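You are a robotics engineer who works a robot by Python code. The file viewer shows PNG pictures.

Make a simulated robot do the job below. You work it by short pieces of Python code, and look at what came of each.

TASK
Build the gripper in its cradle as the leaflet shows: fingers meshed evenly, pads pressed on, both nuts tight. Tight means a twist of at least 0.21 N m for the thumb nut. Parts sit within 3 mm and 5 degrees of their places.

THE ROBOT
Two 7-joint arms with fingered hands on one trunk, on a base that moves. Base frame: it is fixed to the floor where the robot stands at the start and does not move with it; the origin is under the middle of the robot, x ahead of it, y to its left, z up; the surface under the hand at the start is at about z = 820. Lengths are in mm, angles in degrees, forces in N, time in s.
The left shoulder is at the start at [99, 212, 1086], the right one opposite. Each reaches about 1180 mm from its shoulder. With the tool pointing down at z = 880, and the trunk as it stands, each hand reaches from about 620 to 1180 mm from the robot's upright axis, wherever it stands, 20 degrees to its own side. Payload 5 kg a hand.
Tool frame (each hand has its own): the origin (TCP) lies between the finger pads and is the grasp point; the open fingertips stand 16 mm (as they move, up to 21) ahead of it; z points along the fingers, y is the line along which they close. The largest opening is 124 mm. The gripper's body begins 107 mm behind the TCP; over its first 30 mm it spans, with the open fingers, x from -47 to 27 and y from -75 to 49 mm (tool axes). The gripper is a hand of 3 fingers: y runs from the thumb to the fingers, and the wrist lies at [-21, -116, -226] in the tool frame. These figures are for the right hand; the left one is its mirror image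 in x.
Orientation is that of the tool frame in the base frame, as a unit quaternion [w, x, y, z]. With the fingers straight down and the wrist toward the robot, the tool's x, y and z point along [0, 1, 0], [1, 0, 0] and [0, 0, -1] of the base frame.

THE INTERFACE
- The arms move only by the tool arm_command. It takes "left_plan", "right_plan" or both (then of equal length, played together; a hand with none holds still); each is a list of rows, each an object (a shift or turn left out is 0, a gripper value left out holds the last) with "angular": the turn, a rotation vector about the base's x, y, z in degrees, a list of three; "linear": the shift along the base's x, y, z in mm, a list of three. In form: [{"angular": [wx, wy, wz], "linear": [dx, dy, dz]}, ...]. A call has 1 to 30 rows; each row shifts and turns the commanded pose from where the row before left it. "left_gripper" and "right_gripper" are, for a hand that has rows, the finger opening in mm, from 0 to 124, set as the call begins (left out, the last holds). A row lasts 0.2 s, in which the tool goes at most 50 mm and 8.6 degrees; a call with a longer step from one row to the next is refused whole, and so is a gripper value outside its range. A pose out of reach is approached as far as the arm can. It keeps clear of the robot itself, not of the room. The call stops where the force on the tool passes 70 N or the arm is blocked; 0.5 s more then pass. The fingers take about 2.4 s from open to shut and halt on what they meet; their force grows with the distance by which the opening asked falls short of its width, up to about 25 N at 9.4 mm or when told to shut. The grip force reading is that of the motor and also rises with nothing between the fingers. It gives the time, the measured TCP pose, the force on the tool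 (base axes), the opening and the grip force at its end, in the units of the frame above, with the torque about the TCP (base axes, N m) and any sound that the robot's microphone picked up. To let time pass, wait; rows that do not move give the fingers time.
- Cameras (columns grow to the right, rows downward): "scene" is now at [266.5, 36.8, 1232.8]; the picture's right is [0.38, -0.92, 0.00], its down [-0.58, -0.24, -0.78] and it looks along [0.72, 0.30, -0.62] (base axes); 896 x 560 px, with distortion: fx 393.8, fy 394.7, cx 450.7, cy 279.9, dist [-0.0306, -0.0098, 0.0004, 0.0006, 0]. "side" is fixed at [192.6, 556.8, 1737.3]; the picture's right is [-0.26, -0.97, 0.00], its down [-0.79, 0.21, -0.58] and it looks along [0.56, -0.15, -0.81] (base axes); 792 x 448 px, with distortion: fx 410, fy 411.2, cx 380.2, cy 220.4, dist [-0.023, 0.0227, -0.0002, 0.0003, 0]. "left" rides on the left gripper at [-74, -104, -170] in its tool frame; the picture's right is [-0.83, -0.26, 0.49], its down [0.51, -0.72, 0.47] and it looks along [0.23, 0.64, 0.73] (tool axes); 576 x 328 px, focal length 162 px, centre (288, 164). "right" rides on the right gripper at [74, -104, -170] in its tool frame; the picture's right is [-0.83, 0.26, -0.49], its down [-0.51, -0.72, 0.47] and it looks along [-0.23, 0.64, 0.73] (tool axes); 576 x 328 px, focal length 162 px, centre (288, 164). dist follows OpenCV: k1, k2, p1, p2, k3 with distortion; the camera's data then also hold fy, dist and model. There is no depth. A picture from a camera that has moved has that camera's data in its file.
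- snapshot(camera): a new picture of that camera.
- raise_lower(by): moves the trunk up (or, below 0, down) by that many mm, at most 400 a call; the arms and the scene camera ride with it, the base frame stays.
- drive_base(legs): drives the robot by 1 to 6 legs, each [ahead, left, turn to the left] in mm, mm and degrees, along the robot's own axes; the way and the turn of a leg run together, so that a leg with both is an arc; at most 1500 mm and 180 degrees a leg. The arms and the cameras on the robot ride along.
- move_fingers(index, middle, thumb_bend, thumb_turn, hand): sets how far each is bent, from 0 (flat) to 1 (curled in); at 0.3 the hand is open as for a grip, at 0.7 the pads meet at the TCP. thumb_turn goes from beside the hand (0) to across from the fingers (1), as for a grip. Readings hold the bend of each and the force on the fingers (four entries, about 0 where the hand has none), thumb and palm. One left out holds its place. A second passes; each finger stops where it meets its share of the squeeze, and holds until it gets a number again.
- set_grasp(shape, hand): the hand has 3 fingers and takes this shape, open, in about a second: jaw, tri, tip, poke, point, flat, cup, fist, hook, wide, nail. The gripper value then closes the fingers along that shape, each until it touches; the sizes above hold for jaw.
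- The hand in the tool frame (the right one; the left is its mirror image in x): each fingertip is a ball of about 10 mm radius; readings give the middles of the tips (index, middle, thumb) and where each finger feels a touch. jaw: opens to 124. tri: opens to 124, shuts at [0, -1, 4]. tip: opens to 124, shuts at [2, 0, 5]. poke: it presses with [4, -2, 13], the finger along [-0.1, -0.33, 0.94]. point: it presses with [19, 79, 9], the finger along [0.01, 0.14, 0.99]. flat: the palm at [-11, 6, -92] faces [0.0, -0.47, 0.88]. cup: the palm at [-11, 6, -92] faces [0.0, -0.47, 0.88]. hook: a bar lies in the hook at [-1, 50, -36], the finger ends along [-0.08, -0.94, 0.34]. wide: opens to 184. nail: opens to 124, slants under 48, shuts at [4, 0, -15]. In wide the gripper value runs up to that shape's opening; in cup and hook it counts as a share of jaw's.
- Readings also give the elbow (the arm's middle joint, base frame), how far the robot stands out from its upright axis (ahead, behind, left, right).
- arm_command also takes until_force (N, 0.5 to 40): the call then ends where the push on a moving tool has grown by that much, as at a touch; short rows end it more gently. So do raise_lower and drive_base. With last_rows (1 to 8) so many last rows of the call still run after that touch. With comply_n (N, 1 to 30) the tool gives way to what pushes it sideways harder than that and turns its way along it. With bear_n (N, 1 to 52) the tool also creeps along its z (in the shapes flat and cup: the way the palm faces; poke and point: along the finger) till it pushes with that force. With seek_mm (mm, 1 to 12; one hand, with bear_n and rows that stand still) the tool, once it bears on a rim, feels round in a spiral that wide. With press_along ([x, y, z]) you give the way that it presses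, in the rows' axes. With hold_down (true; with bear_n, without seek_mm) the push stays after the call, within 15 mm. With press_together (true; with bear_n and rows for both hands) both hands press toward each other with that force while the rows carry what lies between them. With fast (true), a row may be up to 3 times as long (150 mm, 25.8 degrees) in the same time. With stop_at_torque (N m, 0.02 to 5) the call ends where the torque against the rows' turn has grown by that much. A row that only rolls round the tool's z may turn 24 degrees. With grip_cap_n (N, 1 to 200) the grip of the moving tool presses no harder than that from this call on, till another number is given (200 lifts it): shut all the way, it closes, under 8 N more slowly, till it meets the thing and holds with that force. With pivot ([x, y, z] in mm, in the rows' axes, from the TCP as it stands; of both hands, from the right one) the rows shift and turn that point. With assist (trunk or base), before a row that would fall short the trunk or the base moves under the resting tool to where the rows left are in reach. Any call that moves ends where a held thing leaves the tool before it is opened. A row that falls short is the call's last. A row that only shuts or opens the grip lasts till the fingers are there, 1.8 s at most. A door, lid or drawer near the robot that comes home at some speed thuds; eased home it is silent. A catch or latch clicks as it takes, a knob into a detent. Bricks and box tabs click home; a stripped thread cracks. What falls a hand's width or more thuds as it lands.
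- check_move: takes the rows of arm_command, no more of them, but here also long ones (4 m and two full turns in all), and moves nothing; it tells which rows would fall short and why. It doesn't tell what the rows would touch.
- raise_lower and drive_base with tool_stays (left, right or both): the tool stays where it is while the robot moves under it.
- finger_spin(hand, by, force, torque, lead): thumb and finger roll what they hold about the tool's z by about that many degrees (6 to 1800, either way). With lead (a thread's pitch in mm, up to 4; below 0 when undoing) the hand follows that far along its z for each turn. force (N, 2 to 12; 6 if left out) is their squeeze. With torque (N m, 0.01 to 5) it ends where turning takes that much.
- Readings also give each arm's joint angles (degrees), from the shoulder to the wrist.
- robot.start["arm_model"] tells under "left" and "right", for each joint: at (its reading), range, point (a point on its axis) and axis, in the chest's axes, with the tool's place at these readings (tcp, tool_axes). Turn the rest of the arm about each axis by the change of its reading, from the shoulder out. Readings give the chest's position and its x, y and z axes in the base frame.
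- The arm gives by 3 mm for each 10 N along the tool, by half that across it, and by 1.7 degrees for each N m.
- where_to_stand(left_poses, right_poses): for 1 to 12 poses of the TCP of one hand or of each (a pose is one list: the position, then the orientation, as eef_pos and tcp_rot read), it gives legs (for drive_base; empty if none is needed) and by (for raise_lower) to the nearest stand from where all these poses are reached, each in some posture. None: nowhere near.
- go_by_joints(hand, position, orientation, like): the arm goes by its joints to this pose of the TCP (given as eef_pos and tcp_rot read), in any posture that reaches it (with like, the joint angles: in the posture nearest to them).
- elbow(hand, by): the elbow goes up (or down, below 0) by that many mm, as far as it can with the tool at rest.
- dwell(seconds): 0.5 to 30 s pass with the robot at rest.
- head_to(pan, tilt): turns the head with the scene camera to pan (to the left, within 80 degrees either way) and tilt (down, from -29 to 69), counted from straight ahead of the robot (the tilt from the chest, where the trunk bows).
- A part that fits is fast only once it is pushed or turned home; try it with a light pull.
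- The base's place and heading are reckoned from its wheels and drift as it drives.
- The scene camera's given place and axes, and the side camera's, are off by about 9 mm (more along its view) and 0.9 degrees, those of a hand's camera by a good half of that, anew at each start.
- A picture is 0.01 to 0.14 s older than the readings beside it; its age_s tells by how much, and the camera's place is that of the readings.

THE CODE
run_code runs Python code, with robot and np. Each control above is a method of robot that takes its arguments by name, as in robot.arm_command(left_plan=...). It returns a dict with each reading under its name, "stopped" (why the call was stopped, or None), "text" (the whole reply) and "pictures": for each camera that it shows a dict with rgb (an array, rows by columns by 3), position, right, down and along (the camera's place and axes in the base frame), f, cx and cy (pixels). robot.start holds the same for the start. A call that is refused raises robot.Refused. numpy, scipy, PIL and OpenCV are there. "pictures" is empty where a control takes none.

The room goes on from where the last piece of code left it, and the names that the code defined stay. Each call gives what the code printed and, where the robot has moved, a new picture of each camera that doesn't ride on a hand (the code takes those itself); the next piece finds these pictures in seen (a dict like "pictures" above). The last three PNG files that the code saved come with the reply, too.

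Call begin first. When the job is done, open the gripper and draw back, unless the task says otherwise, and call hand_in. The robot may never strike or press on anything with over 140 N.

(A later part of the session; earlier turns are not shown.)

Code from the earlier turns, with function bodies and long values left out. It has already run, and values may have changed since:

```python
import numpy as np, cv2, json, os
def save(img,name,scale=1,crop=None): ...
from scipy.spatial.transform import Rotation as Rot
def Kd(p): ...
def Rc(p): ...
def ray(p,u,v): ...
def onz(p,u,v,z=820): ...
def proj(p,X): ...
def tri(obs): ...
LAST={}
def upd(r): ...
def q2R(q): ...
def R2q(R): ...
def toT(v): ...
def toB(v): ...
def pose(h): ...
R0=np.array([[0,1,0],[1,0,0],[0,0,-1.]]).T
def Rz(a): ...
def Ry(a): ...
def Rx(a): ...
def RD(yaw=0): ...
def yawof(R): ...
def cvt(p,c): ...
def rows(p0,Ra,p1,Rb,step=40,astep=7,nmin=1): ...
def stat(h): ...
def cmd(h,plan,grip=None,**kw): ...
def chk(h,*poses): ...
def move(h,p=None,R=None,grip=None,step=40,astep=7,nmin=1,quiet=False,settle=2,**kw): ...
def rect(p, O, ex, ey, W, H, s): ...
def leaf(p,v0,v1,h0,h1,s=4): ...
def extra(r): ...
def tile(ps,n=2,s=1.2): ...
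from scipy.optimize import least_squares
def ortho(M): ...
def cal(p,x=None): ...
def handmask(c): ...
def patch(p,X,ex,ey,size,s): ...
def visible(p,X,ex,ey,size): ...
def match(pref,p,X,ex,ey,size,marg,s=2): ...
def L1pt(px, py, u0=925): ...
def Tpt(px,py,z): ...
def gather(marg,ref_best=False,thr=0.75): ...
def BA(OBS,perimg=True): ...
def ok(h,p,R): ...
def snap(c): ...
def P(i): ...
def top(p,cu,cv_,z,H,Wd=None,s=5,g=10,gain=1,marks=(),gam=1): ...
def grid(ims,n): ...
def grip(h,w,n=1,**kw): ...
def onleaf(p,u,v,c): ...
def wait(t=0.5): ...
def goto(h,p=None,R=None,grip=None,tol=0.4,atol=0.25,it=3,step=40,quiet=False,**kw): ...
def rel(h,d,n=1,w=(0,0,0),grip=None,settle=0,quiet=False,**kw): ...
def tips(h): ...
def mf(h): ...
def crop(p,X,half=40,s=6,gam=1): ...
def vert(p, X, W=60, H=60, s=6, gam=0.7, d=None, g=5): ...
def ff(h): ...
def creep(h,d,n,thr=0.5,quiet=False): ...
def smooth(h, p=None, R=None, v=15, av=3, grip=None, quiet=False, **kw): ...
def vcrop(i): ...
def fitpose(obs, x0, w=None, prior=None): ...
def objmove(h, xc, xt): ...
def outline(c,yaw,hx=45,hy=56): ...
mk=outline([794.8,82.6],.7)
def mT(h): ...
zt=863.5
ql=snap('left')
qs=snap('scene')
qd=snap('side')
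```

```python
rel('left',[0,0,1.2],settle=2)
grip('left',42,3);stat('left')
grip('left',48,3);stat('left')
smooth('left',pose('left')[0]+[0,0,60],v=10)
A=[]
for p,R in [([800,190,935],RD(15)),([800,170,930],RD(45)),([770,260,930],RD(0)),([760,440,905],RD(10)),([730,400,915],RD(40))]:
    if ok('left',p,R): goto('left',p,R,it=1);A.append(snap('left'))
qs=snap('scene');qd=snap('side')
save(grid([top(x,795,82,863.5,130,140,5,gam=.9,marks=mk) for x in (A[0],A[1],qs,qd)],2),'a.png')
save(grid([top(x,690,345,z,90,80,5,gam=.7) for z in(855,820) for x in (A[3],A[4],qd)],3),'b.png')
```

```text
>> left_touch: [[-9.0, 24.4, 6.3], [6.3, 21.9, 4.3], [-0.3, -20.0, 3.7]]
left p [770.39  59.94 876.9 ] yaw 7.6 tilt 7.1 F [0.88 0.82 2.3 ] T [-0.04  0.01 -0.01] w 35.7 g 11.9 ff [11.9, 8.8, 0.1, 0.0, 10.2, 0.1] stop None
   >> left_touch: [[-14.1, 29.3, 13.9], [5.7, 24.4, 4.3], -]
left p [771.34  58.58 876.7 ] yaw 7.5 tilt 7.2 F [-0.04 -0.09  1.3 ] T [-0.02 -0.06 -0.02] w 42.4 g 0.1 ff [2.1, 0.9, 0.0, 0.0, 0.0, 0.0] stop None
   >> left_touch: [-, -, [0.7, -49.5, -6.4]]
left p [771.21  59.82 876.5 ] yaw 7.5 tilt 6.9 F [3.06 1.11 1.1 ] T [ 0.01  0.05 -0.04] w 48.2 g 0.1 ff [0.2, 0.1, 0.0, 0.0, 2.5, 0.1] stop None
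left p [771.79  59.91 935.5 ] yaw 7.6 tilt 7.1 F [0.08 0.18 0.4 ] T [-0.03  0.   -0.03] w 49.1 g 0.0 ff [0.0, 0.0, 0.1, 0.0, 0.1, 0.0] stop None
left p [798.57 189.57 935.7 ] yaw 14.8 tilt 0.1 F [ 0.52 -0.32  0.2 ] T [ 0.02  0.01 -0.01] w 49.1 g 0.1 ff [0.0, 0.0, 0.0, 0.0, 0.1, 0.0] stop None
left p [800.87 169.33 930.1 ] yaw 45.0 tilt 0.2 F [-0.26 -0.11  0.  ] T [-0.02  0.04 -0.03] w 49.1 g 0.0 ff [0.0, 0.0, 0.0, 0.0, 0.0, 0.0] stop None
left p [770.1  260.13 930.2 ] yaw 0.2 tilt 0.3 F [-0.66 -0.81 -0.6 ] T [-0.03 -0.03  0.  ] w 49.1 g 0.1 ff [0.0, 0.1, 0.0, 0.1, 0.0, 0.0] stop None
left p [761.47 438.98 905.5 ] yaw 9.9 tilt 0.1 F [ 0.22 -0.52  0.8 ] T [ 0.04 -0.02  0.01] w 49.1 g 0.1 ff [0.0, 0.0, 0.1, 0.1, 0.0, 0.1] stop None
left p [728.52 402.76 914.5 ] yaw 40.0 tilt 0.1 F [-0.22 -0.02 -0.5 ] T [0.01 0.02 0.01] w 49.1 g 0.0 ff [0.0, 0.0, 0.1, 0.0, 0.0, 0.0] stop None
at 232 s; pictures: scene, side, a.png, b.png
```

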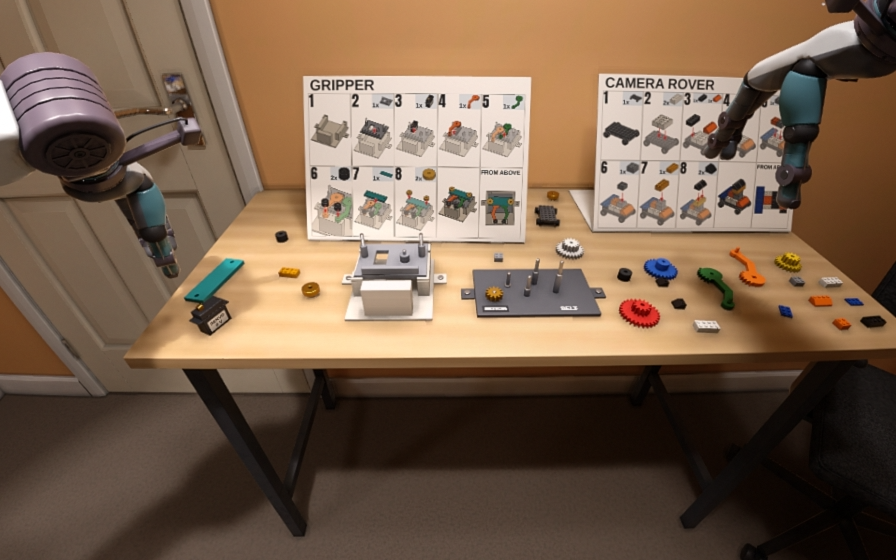

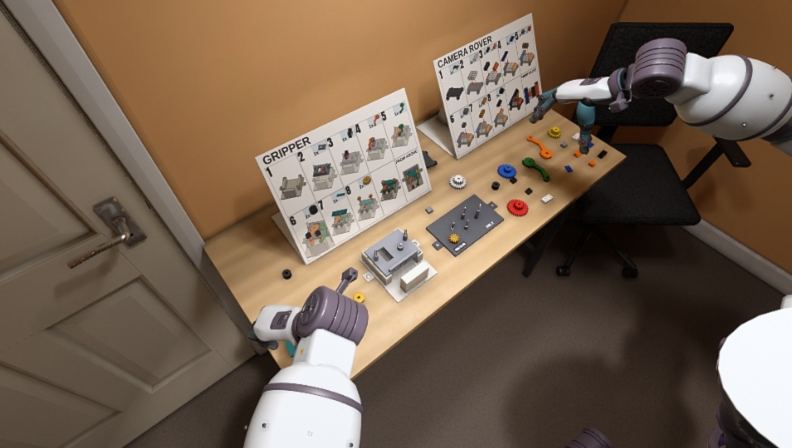

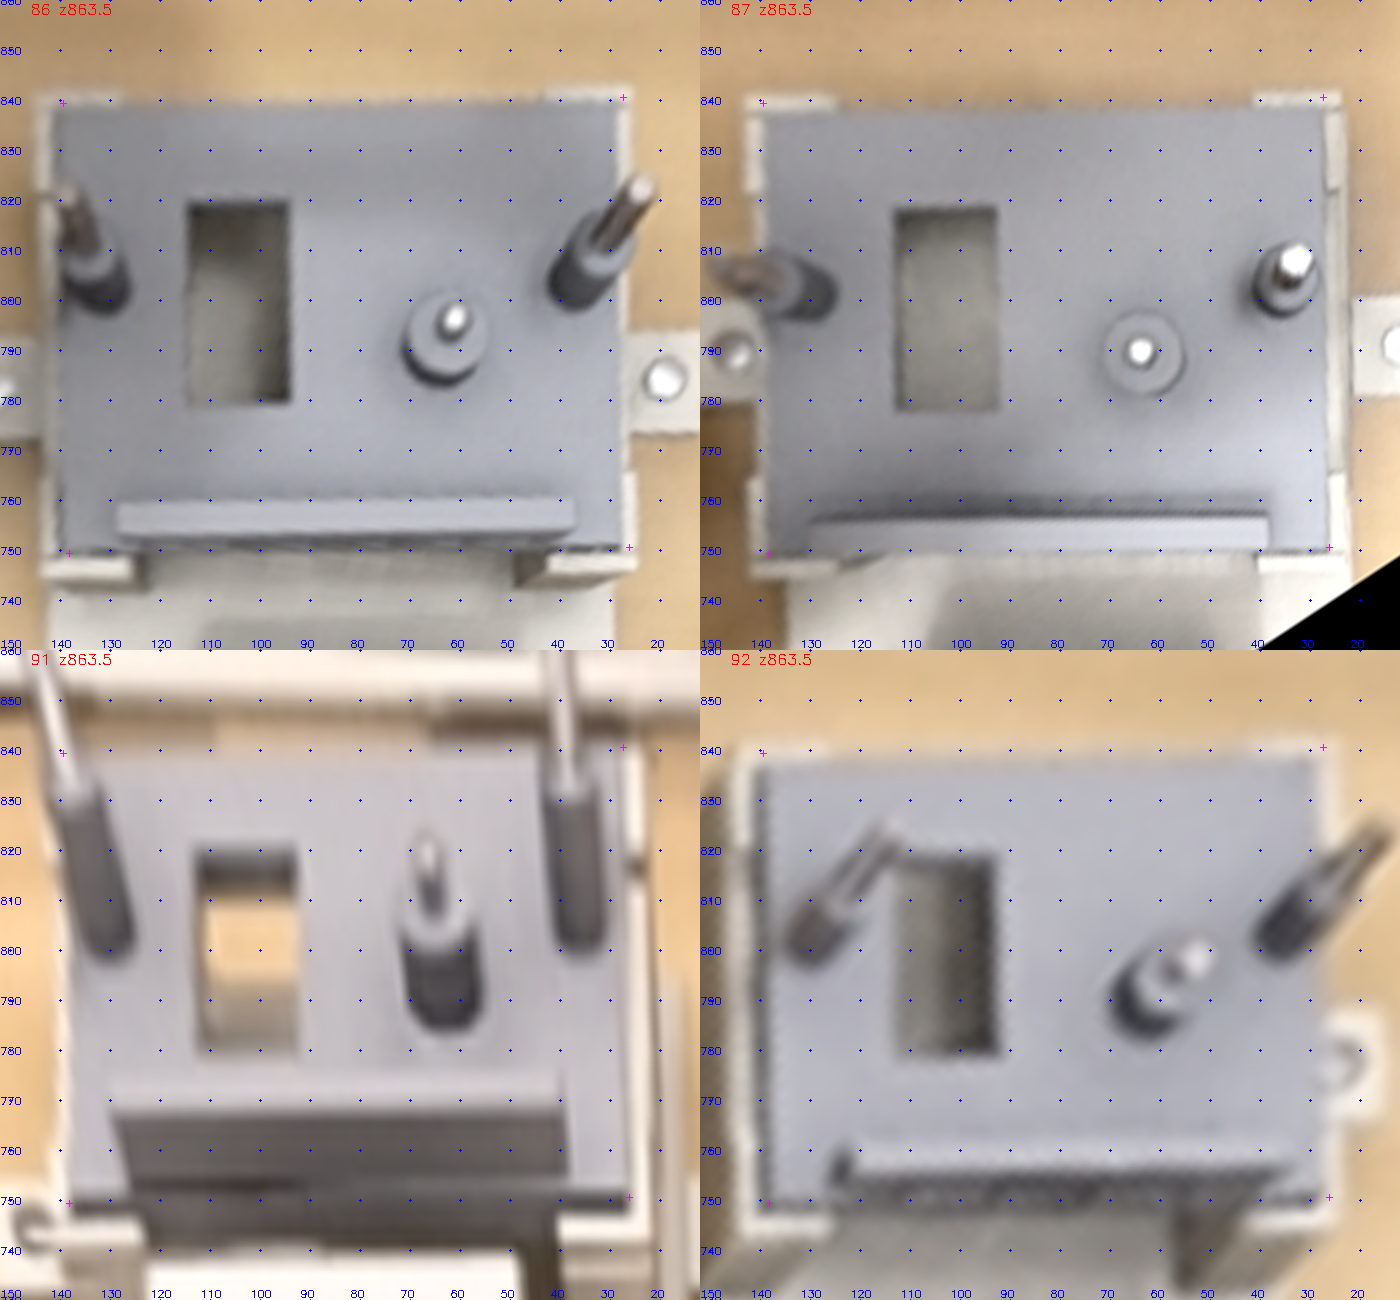

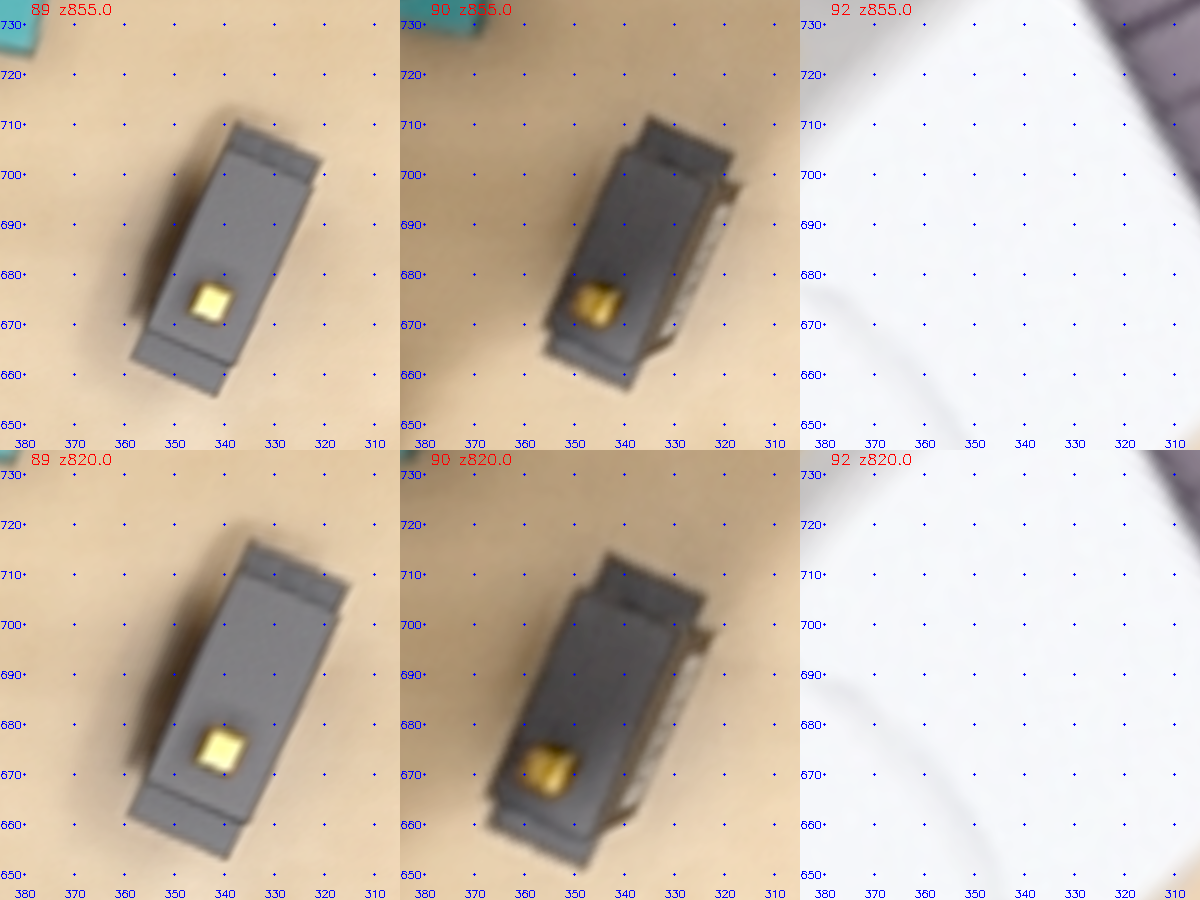

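```python
a=np.radians(-23.5);eL=np.array([np.cos(a),np.sin(a),0]);eW=np.array([-np.sin(a),np.cos(a),0])
c=np.array([684,338.5,810])
save(grid([vert(i,c-eW*10,80,70,8,d=eW) for i in (qs['id'],22,44,39)],2),'a.png')
```

```text
at 232 s; pictures: a.png
```

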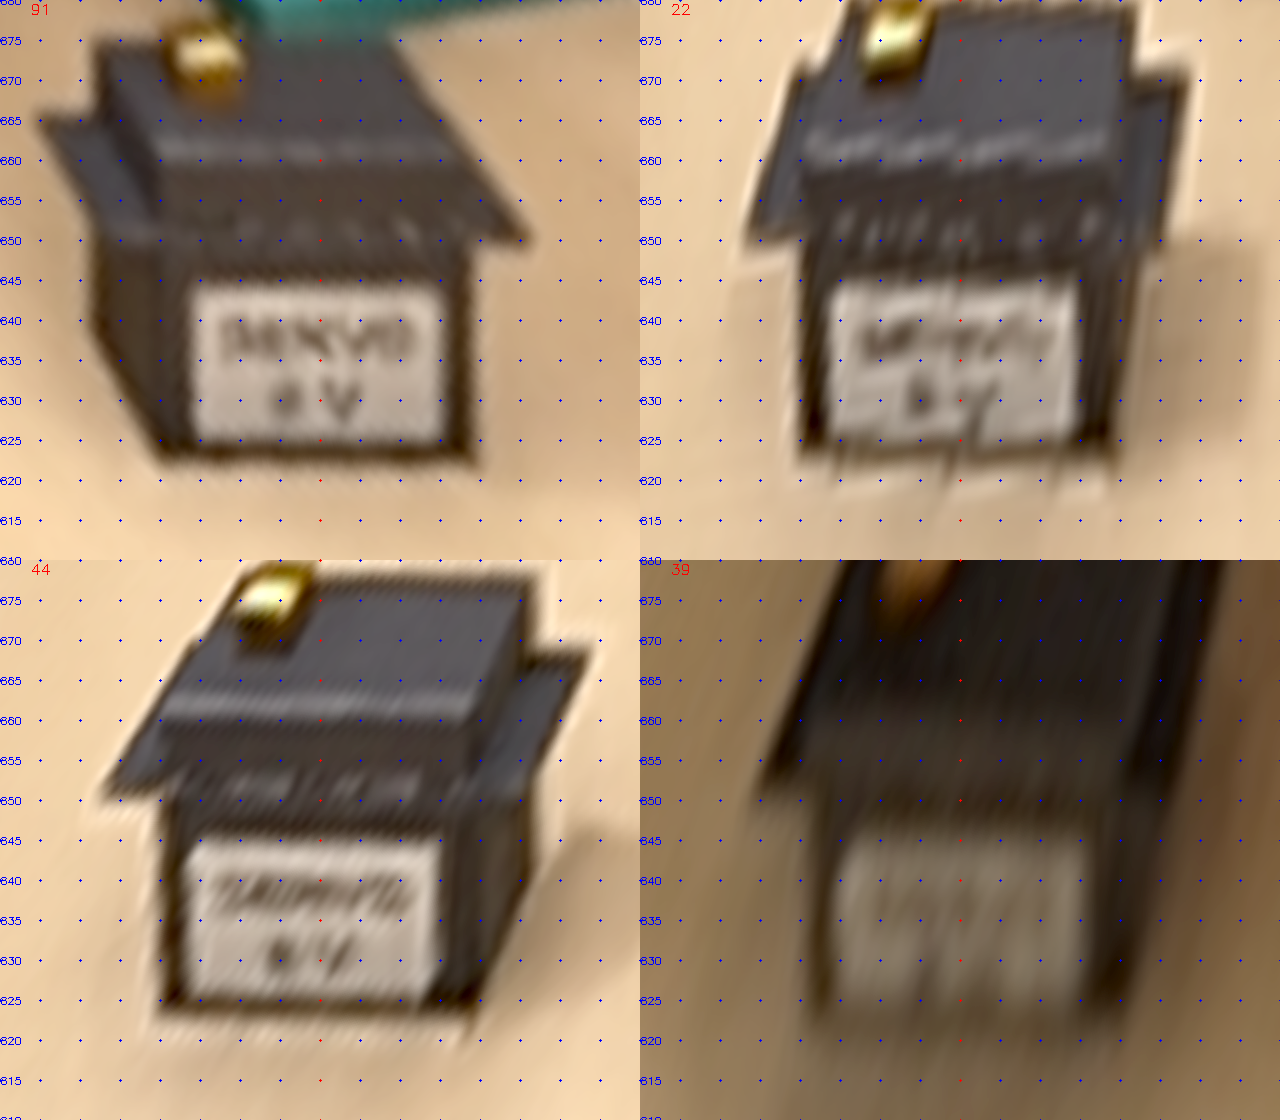

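```python
Rg=Rz(-23.3)@Ry(-2)@R0
goto('left',[683.7,338.8,905],Rg,grip=47,it=2)
print(tips('left'),LAST['left_fingertips'])
goto('left',[683.7,338.8,880],Rg,step=8)
print(tips('left'))
q=snap('left');qs=snap('scene')
save(np.hstack([top(q,684,339,860,100,100,5,gam=.7,marks=[(*t[:2],10) for t in tips('left')]),crop(q,q['tcp'][0],50,5,.7),crop(qs,q['tcp'][0],50,5,.7)]),'a.png')
```

```text
left p [684.75 338.98 905.6 ] yaw -23.1 tilt 2.1 F [ 0.8 -1.2  0.1] T [-0.01  0.03  0.02] w 47.5 g 0.0 ff [0.0, 0.0, 0.0, 0.1, 0.0, 0.0] stop None
[[710.87 315.21 902.16]
 [719.52 336.74 901.58]
 [653.08 352.01 900.49]] [[-11.6, 33.2, 4.7], [11.6, 32.7, 5.1], [-0.4, -34.4, 3.9]]
left p [683.27 339.06 880.5 ] yaw -23.1 tilt 1.8 F [-0.03 -0.85 -0.3 ] T [0. 0. 0.] w 47.5 g 0.1 ff [0.1, 0.1, 0.1, 0.2, 0.0, 0.0] stop None
[[709.38 315.32 876.83]
 [718.03 336.85 876.42]
 [651.59 352.13 875.53]]
at 239 s; pictures: scene, side, a.png
```

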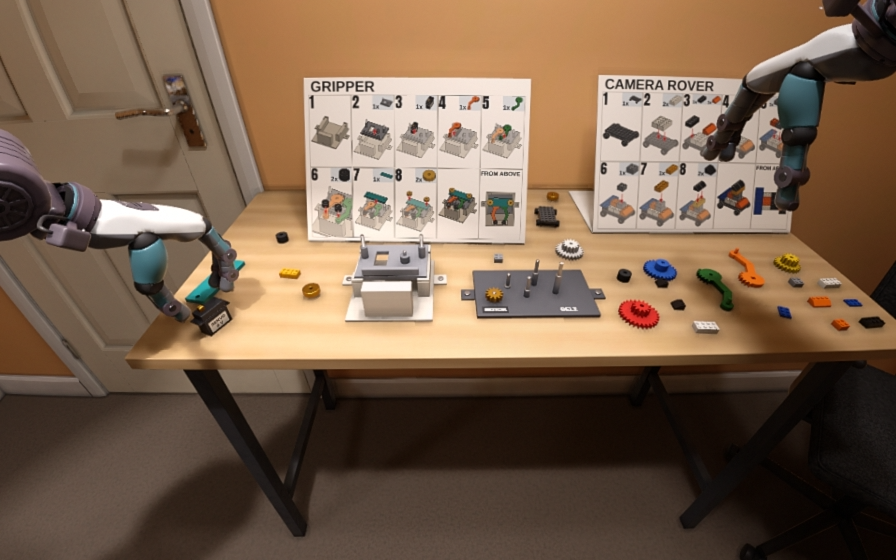

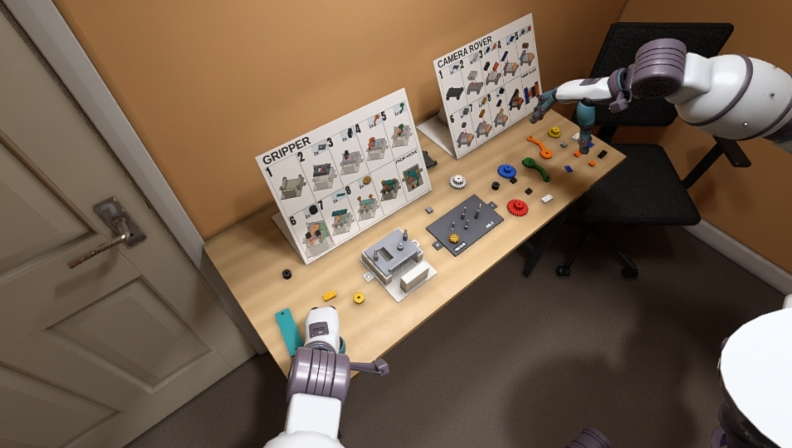

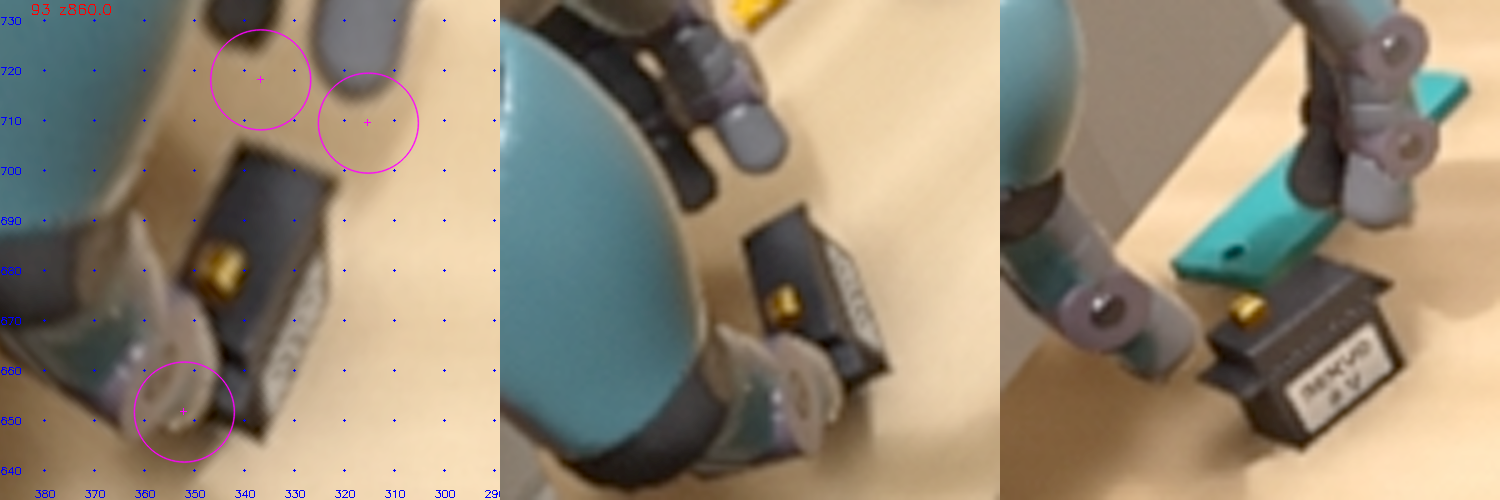

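```python
def touch(h):
    t=LAST['text']
    for l in t.split('\n'):
        if l.startswith(h+'_touch'): return l
goto('left',[683.9,338.7,867],Rg,step=4,it=2)
creep('left',[0,0,-0.8],8,0.5)
print(tips('left'))
```

```text
left p [684.51 339.19 866.3 ] yaw -23.1 tilt 1.7 F [ 0.92 -0.38 -0.3 ] T [0.02 0.04 0.  ] w 47.5 g 0.1 ff [0.0, 0.0, 0.0, 0.0, 0.0, 0.0] stop None
[684.66 339.02 866.3 ] [0.  0.  0.1 0.  0.  0. ] [-0.41 -0.31 -0.11]
[683.63 338.37 865.8 ] [0.  0.  0.1 0.  0.1 0. ] [ 0.53 -0.3   0.32]
[683.31 337.85 864.  ] [0.  0.  0.1 0.  0.1 0. ] [ 0.23  0.2  -0.19]
   >> left_touch: [-, -, [0.5, -28.4, 12.0]]
[683.75 336.58 863.9 ] [0.  0.  0.  0.  0.4 0.1] [-0.07  0.34  0.53]
[684.6  338.61 863.7 ] [0.  0.  0.  0.1 0.2 0. ] [ 0.28 -0.13  0.7 ]
[684.69 338.58 863.7 ] [0.1 0.  0.  0.1 0.2 0. ] [ 0.48 -0.16  0.08]
   >> left_touch: [-, -, [-0.1, -26.7, 10.1]]
[685.14 338.61 862.5 ] [0.  0.1 0.1 0.  0.7 0. ] [ 0.19 -0.2   0.62]
[[711.25 314.87 858.77]
 [719.89 336.41 858.39]
 [654.47 352.23 857.  ]]
at 246 s; pictures: scene, side
```

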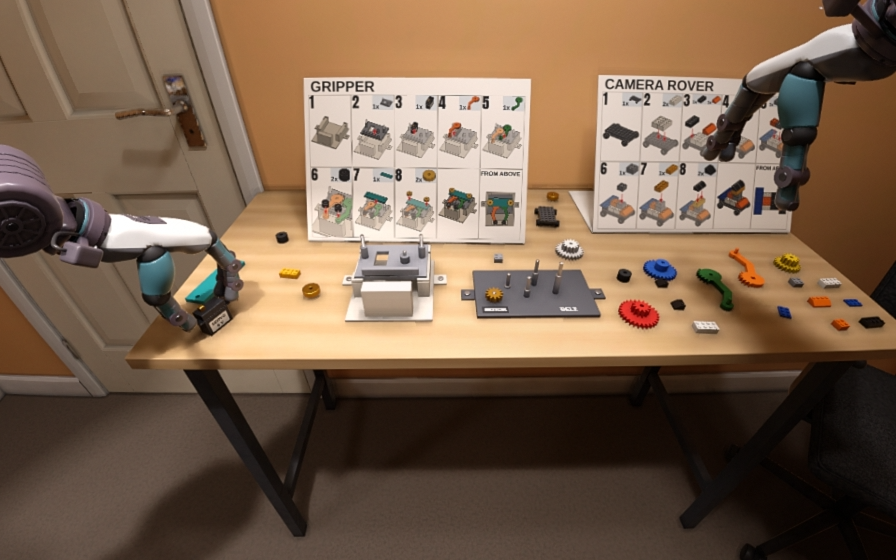

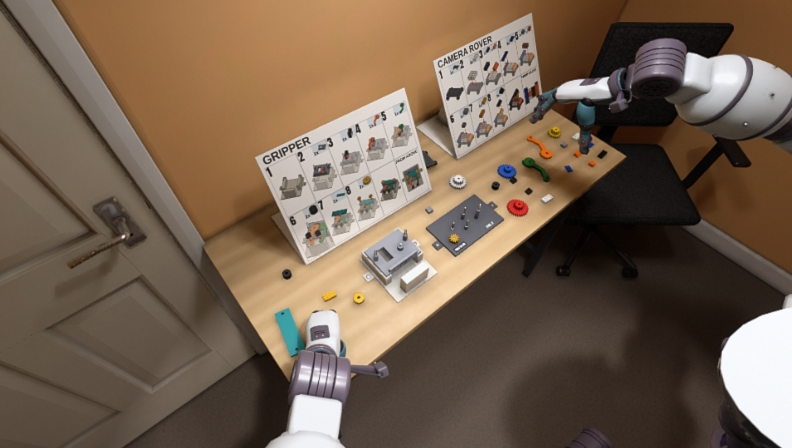

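```python
rel('left',[-0.8,0.3,1.6],settle=3);print(tips('left'))
g0=snap('left');s0_=snap('scene')
r=grip('left',20,5,grip_cap_n=10);stat('left');print(tips('left'));print(mf('left'))
g1=snap('left');s1_=snap('scene')
r=rel('left',[0,0,8],n=5,settle=4);print(tips('left'));print(mf('left'))
g2=snap('left');s2_=snap('scene')
save(grid([crop(x,g['tcp'][0],45,5,.7) for x,g in ((g0,g0),(g1,g1),(g2,g2),(s0_,g0),(s1_,g0),(s2_,g0))],3),'a.png')
```

```text
>> left_touch: [-, -, [-0.2, -25.6, 9.7]]
left p [683.67 341.6  862.7 ] yaw -23.1 tilt 1.7 F [ 0.41 -0.06 -0.4 ] T [ 0.02 -0.01 -0.01] w 47.5 g 0.1 ff [0.1, 0.0, 0.0, 0.0, 0.3, 0.0] stop None
[[709.78 317.87 858.97]
 [718.43 339.4  858.59]
 [653.01 355.22 857.2 ]]
   >> left_touch: [[-12.1, 26.6, 13.2], [5.9, 27.0, 13.8], [-0.7, -24.7, 10.4]]
left p [683.71 339.85 862.3 ] yaw -23.1 tilt 1.7 F [ 0.16 -0.39  2.6 ] T [-0.01  0.05  0.04] w 38.8 g 7.2 ff [2.2, 4.6, 0.0, 0.0, 4.0, 0.0] stop None
[[706.12 317.37 858.05]
 [714.66 338.95 858.47]
 [657.3  351.33 858.34]]
[-0.19 -0.1   1.46]
   >> left_touch: [[-11.7, 22.4, 5.9], [5.6, 21.8, 4.1], [-0.3, -20.3, 5.0]]
left p [683.75 337.88 869.2 ] yaw -23.1 tilt 1.7 F [-0.52 -0.22  0.3 ] T [-0.02 -0.01 -0.02] w 34.3 g 9.8 ff [6.0, 2.7, 0.0, 0.1, 8.1, 0.0] stop None
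[[703.97 315.36 865.09]
 [712.32 338.87 866.49]
 [660.48 348.79 864.94]]
[-0.07  0.22 -0.77]
at 251 s; pictures: scene, side, a.png
```

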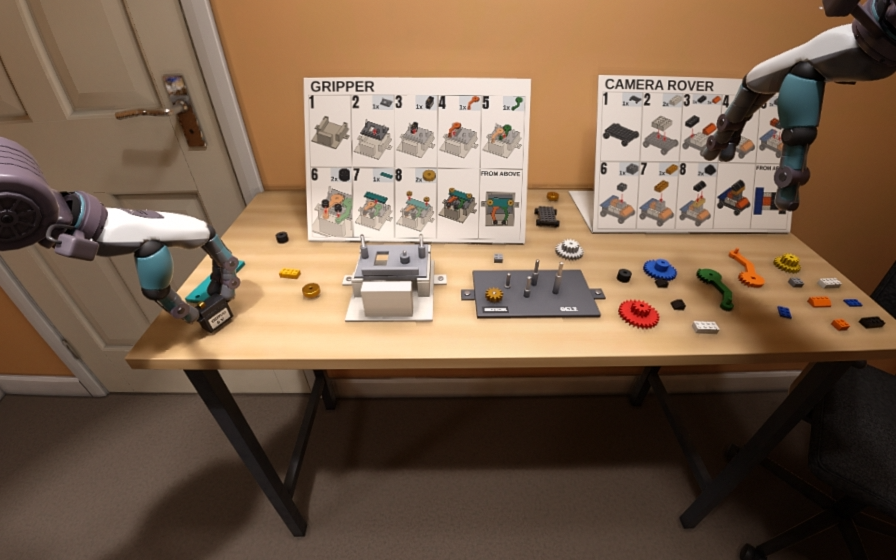

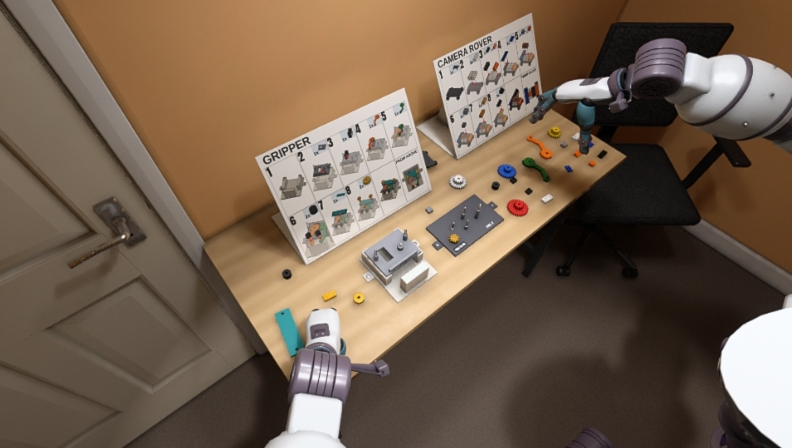

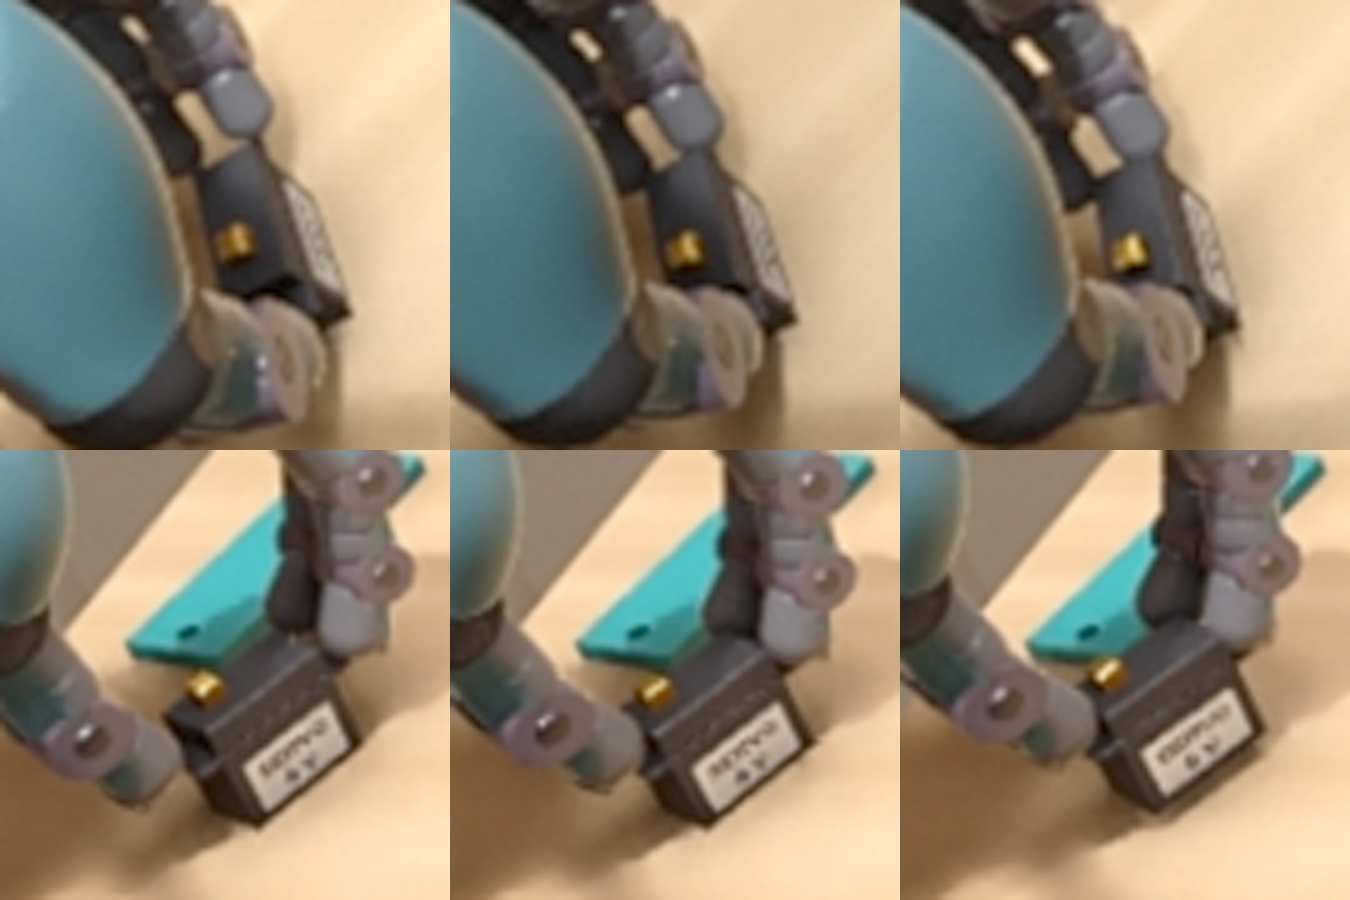

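```python
smooth('left',[700,330,900],v=8)
smooth('left',[770,230,935],Rz(0)@Ry(-2)@R0,v=12)
wait(1)
ql=snap('left');qs=snap('scene');qd=snap('side')
p,R=pose('left')
save(np.hstack([crop(x,p-[0,0,20],50,5,.7) for x in (ql,qs,qd)]),'a.png')
```

```text
>> left_touch: [[-12.0, 22.2, 6.3], [5.4, 23.2, 4.5], [-0.6, -18.7, 5.5]]
left p [698.99 331.54 902.9 ] yaw -23.1 tilt 1.7 F [-0.71 -0.14 -0.6 ] T [-0.01  0.01 -0.01] w 31.4 g 10.1 ff [7.6, 2.9, 0.0, 0.1, 9.3, 0.0] stop None
   >> left_touch: [[-12.1, 21.7, 6.5], [5.0, 22.4, 5.5], [-0.5, -19.0, 5.7]]
left p [770.63 228.61 933.3 ] yaw 0.1 tilt 2.3 F [ 0.18 -0.62 -0.1 ] T [-0.    0.02  0.02] w 32.1 g 10.3 ff [8.9, 2.7, 0.0, 0.1, 10.0, 0.1] stop None
   >> left_touch: [[-11.5, 21.9, 6.0], [4.9, 21.8, 4.9], [-1.0, -19.3, 4.5]]
at 257 s; pictures: scene, side, a.png
```

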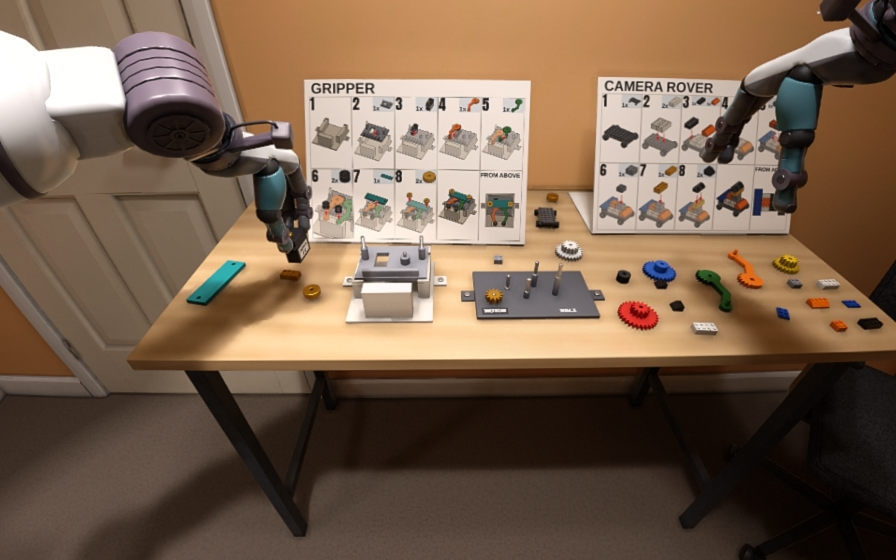

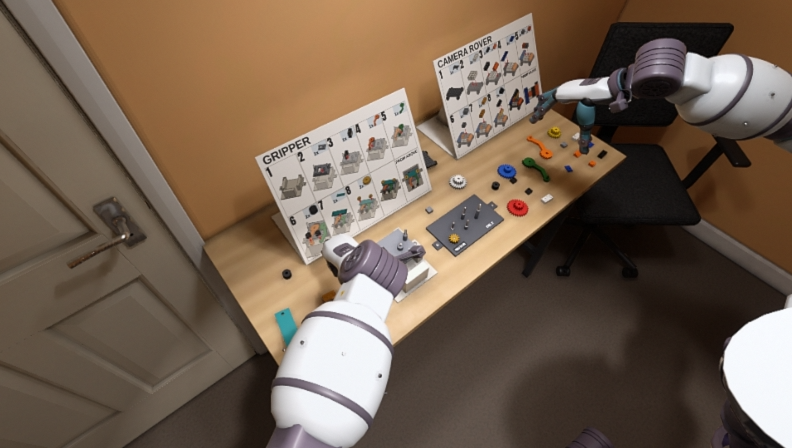

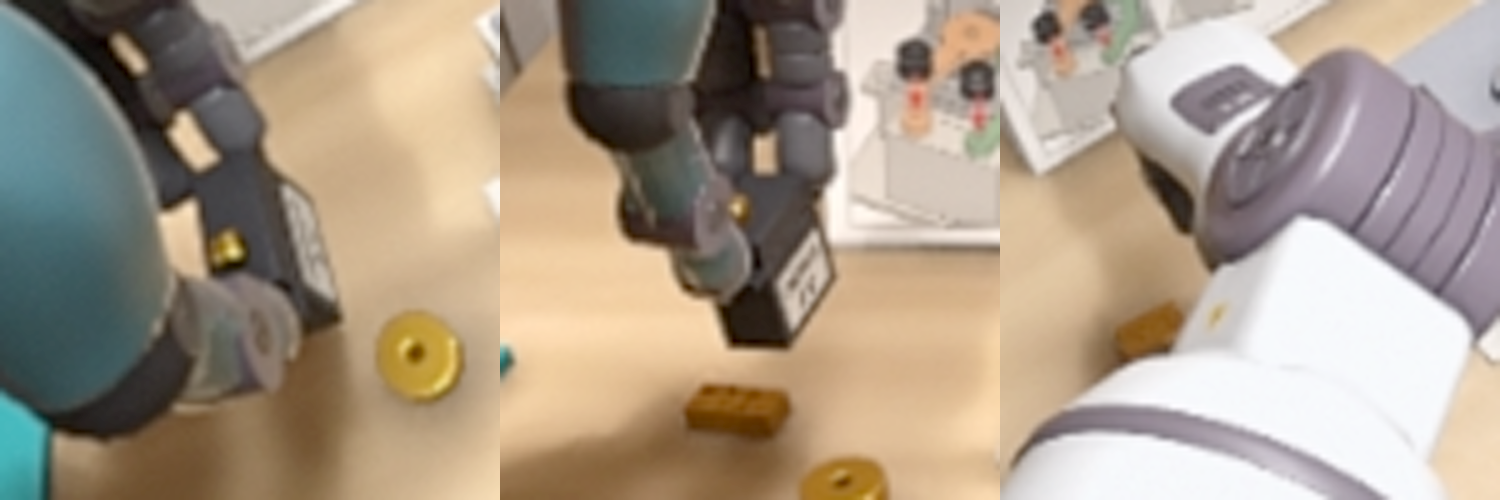

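```python
from scipy.ndimage import map_coordinates, gaussian_filter
def xf(x,M): return np.array(x[:3])+np.array(M,float)@Rot.from_rotvec(np.radians(x[3:6])).as_matrix().T
def seg(a,b,n=None,t0=0.1,t1=0.9):
    a=np.array(a,float);b=np.array(b,float);L=np.linalg.norm(b-a)
    n=n or max(3,int(L/1.5));t=np.linspace(t0,t1,n)[:,None]
    return np.c_[a+t*(b-a),np.tile((b-a)/L,(n,1))]
def arc(c,r,a0=0,a1=360,n=None):
    n=n or max(8,int(r*np.radians(abs(a1-a0))/1.2));t=np.radians(np.linspace(a0,a1,n,endpoint=False))
    return np.c_[c[0]+r*np.cos(t),c[1]+r*np.sin(t),np.full(n,c[2]),-np.sin(t),np.cos(t),np.zeros(n)]
def lin(p):
    if 'lin' not in p: p['lin']=(p['rgb']/255.)**1.0
    return p['lin']
def search(p,uv,nr,w):
    ts=np.arange(-w-1,w+1.01,0.25);im=lin(p)
    tg=np.c_[-nr[:,1],nr[:,0]]
    prof=0
    for o in(-.6,0,.6):
        Pn=uv[:,None,:]+ts[None,:,None]*nr[:,None,:]+o*tg[:,None,:]
        prof=prof+np.stack([map_coordinates(im[...,c],[Pn[...,1],Pn[...,0]],order=3,mode='nearest') for c in range(3)],-1)/3
    g=np.linalg.norm(prof[:,4:]-prof[:,:-4],axis=-1);tt=ts[2:-2]
    gw=g*np.exp(-.5*(tt/(w*1.0))**2)
    k=np.clip(gw.argmax(1),1,len(tt)-2);i=np.arange(len(k))
    for _ in range(3):
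        k=np.clip(k+(g[i,k+1]>g[i,k])*1-(g[i,k-1]>g[i,k])*1,1,len(tt)-2)
    den=g[i,k-1]-2*g[i,k]+g[i,k+1];d=np.where(den<-1e-9,.5*(g[i,k-1]-g[i,k+1])/np.minimum(den,-1e-9),0)
    return tt[k]+np.clip(d,-1,1)*.25,g[i,k]
def edgefit(views,x0,prior=(5,5,5,5,5,8),ws=(3,2,1.5,1.2),gmin=0.04,quiet=False):
    x=np.array(x0,float);x0=x.copy()
    for w in ws:
        D=[]
        for p,E in views:
            uv=proj(p,xf(x,E[:,:3]));t=proj(p,xf(x,E[:,:3]+.1*E[:,3:]))-uv;t/=np.linalg.norm(t,axis=1)[:,None]
            nr=np.c_[-t[:,1],t[:,0]];d,g=search(p,uv,nr,w);m=g>gmin
            D.append((p,E[m,:3],(uv+d[:,None]*nr)[m],nr[m],np.clip(g[m]/.15,0,1)))
        def res(x): return np.concatenate([((proj(p,xf(x,M))-T)*nr).sum(1)*wt/.3 for p,M,T,nr,wt in D if len(M)]+[(x-x0)/np.array(prior)])
        s=least_squares(res,x,loss='cauchy');x=s.x
    sd=np.sqrt(np.diag(np.linalg.inv(s.jac.T@s.jac)))
    if not quiet: print('x',x,'sd',sd,'medres px %.2f'%(np.median(np.abs(res(x)))*.3))
    return x
def over(p,x,E,half=40,s=7,gam=.7,c=None):
    X=xf(x,E[:,:3]);c=X.mean(0) if c is None else c
    im=crop(p,c,half,s,gam).copy();u0,v0=np.round(proj(p,c)[0])-half
    for u,v in proj(p,X): cv2.circle(im,(int(round(((u-u0+.5)*s-.5)*16)),int(round(((v-v0+.5)*s-.5)*16))),14,(255,0,255),-1,cv2.LINE_AA,4)
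    return im
def box(x0,x1,y0,y1,z0,z1):
    E=[]
    for y in(y0,y1):
        for z in(z0,z1):E.append(seg((x0,y,z),(x1,y,z)))
    for x in(x0,x1):
        for z in(z0,z1):E.append(seg((x,y0,z),(x,y1,z)))
        for y in(y0,y1):E.append(seg((x,y,z0),(x,y,z1)))
    return np.vstack(E)
def rectx(y,x0,x1,z0,z1): return np.vstack([seg((x0,y,z0),(x1,y,z0)),seg((x0,y,z1),(x1,y,z1)),seg((x0,y,z0),(x0,y,z1)),seg((x1,y,z0),(x1,y,z1))])
def rectz(z,x0,x1,y0,y1): return np.vstack([seg((x0,y0,z),(x1,y0,z)),seg((x0,y1,z),(x1,y1,z)),seg((x0,y0,z),(x0,y1,z)),seg((x1,y0,z),(x1,y1,z))])
LAB=rectx(-10,-16,16,-37,-17)
SV=np.vstack([box(-20,20,-10,10,-40,0),LAB,rectz(6,-13,-7,-3,3),rectz(-10,-27,27,-10,10)])
# check on the table first
xs=[683.7,338.8,860,0,0,-23.3]
save(np.hstack([over(P(i),xs,SV,h,sc) for i,h,sc in((91,25,9),(44,45,5),(93,25,9))]),'a.png')
xs1=[p[0],p[1]-2,p[2]-3,0,0,-3]
save(np.hstack([over(x,xs1,SV,35,9) for x in(ql,qs)]),'b.png')
```

```text
at 257 s; pictures: a.png, b.png
```

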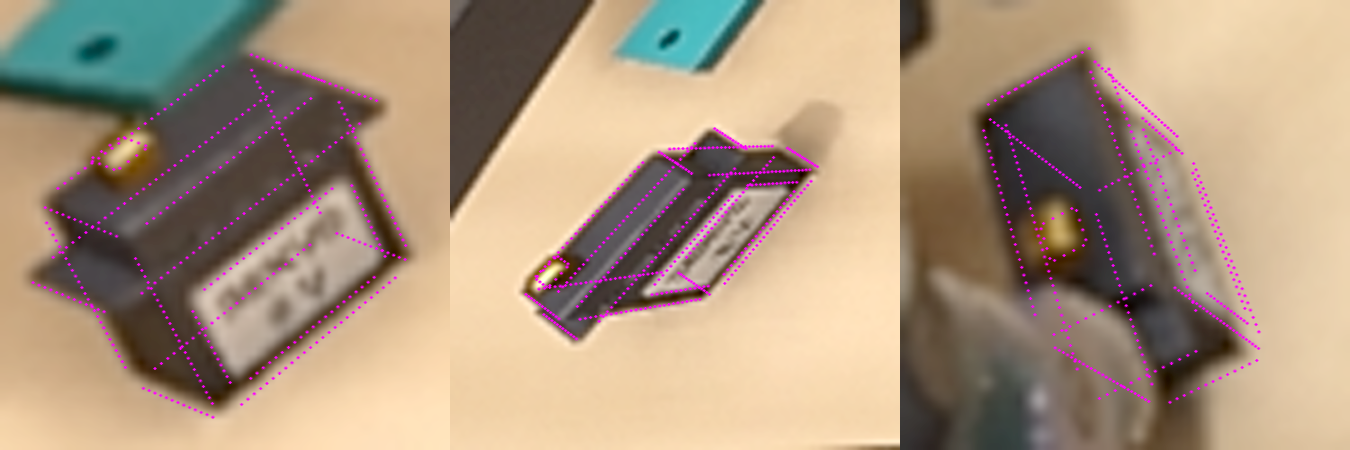

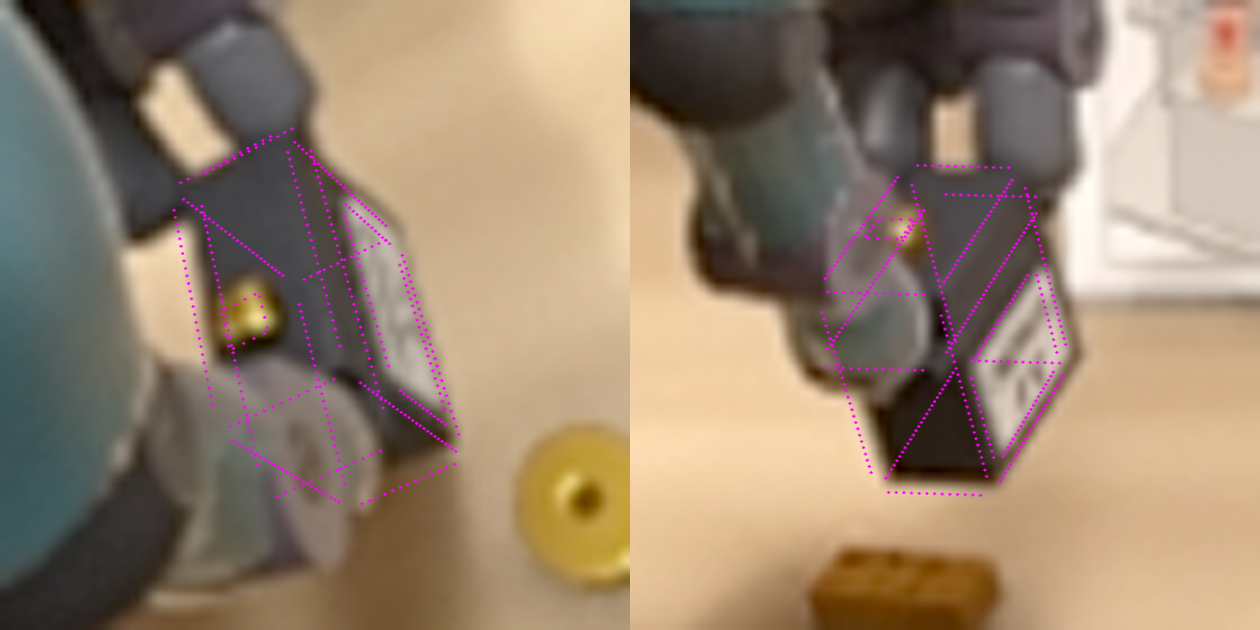

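```python
def corners(x0,x1,y0,y1,z0,z1): return np.array([(x,y,z) for x in(x0,x1) for y in(y0,y1) for z in(z0,z1)],float)
def silh(p,x,E,convs,tol=0.25):
    uv=proj(p,xf(x,E[:,:3]));keep=np.ones(len(E),bool)
    for V_ in convs:
        h=cv2.convexHull(proj(p,xf(x,V_)).astype(np.float32))
        keep&=np.array([cv2.pointPolygonTest(h,(float(u),float(v)),True)<tol for u,v in uv])
    return keep
def svmodel(s):
    L,Wd,H,FL,fz,lx,lz0,lz1=s
    E=np.vstack([box(-20,20,-10,10,-40,0)*[L/40,Wd/20,H/40,1,1,1],box(-27,27,-10,10,-12,-9.5)*[FL/54,Wd/20,1,1,1,1]+[0,0,fz,0,0,0]])
    cv_=[corners(-L/2,L/2,-Wd/2,Wd/2,-H,0),corners(-FL/2,FL/2,-Wd/2,Wd/2,-12+fz,-9.5+fz)]
    lab=rectx(-10,-16,16,-37,-17);lab[:,0]*=lx/16;lab[:,1]=-Wd/2;lab[:,2]=lz0+(lab[:,2]+37)/20*(lz1-lz0)
    return E,cv_,lab
s=np.array([40,20,39,54,0,16,-36,-16.]);x=np.array([683.7,338.8,860,0,0,-23.3])
ids=[91,44,22,89,90,25,39];off=np.zeros((len(ids),2))
for w in(2,1.5,1.2):
    D=[]
    for k,i in enumerate(ids):
        p_=P(i);E,cv_,lab=svmodel(s);m=np.r_[silh(p_,x,E,cv_),np.full(len(lab),i in(91,44,22,39))];E=np.vstack([E,lab])
        uv=proj(p_,xf(x,E[m,:3]));t=proj(p_,xf(x,E[m,:3]+.1*E[m,3:]))-uv;t/=np.linalg.norm(t,axis=1)[:,None];nr=np.c_[-t[:,1],t[:,0]]
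        d,g=search(p_,uv+off[k],nr,w);D.append((p_,m,uv+off[k]+d[:,None]*nr,nr,np.clip(g/.15,0,1)))
    def res(y):
        E,cv_,lab=svmodel(y[:8]);E=np.vstack([E,lab]);xx=[*y[8:11],0,0,y[11]];o=y[12:].reshape(-1,2)
        return np.concatenate([((proj(p_,xf(xx,E[m,:3]))+o[k]-T)*nr).sum(1)*wt/.3 for k,(p_,m,T,nr,wt) in enumerate(D)]+[o.ravel()/.15])
    y=least_squares(res,np.r_[s,x[:3],x[5],off.ravel()],loss='cauchy').x;s=y[:8];x=np.array([*y[8:11],0,0,y[11]]);off=y[12:].reshape(-1,2)
print(s,x,off)
E,cv_,lab=svmodel(s);SVs=s.copy()
def notnear(p,x,E,pts,r):
    X=xf(x,E[:,:3]);d=X-p['position'];d/=np.linalg.norm(d,axis=1)[:,None];k=np.ones(len(E),bool)
    for c in pts:
        v=np.array(c)-p['position'];k&=np.linalg.norm(np.cross(d,v),axis=1)>r
    return k
def occl(h):
    p,R=pose(h);t=tips(h);o=list(t)
    for k in(10,20,30,45,60): o.append(t[2]+R@np.array([0,-.55,-.83])*k);o+= [t[j]+R@np.array([0,.4,-.9])*k for j in(0,1)]
    return o
def servofit(views,x0):
    x=x0
    for _ in range(2):
        Vw=[]
        for q in views:
            EE=np.vstack([E[silh(q,x,E,cv_)],lab] if (q['position']-x[:3])[1]<-40 else [E[silh(q,x,E,cv_)]]);EE=EE[notnear(q,x,EE,occl('left'),12)];Vw.append((q,EE))
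        x=edgefit(Vw,x,prior=(3,3,3,5,5,5))
    save(np.hstack([over(q,x,EE,35,7,c=x[:3]-[0,0,18]) for q,EE in Vw]),'a.png')
    return x
p,R=pose('left')
xs=servofit([ql,qs],np.array([p[0]+1,p[1]-2.5,p[2]-2.5,0,0,-3]));print(xs[:3]-p)
```

```text
[ 39.31  19.38  38.55  53.35   0.26  15.28 -34.96 -16.36] [683.38 339.05 860.32   0.     0.   -23.73] [[ 0.58 -0.04]
 [-0.06  0.14]
 [ 0.04  0.31]
 [-0.01  0.38]
 [ 0.73 -0.33]
 [-0.23  0.04]
 [ 0.55 -0.51]]
x [773.11 226.6  928.14  -1.89  -0.83  -6.37] sd [0.34 0.17 0.21 0.26 0.55 0.26] medres px 0.13
x [773.17 226.61 928.11  -1.89  -0.77  -6.39] sd [0.35 0.17 0.21 0.27 0.56 0.26] medres px 0.12
[ 2.54 -1.99 -5.09]
at 257 s; pictures: a.png
```

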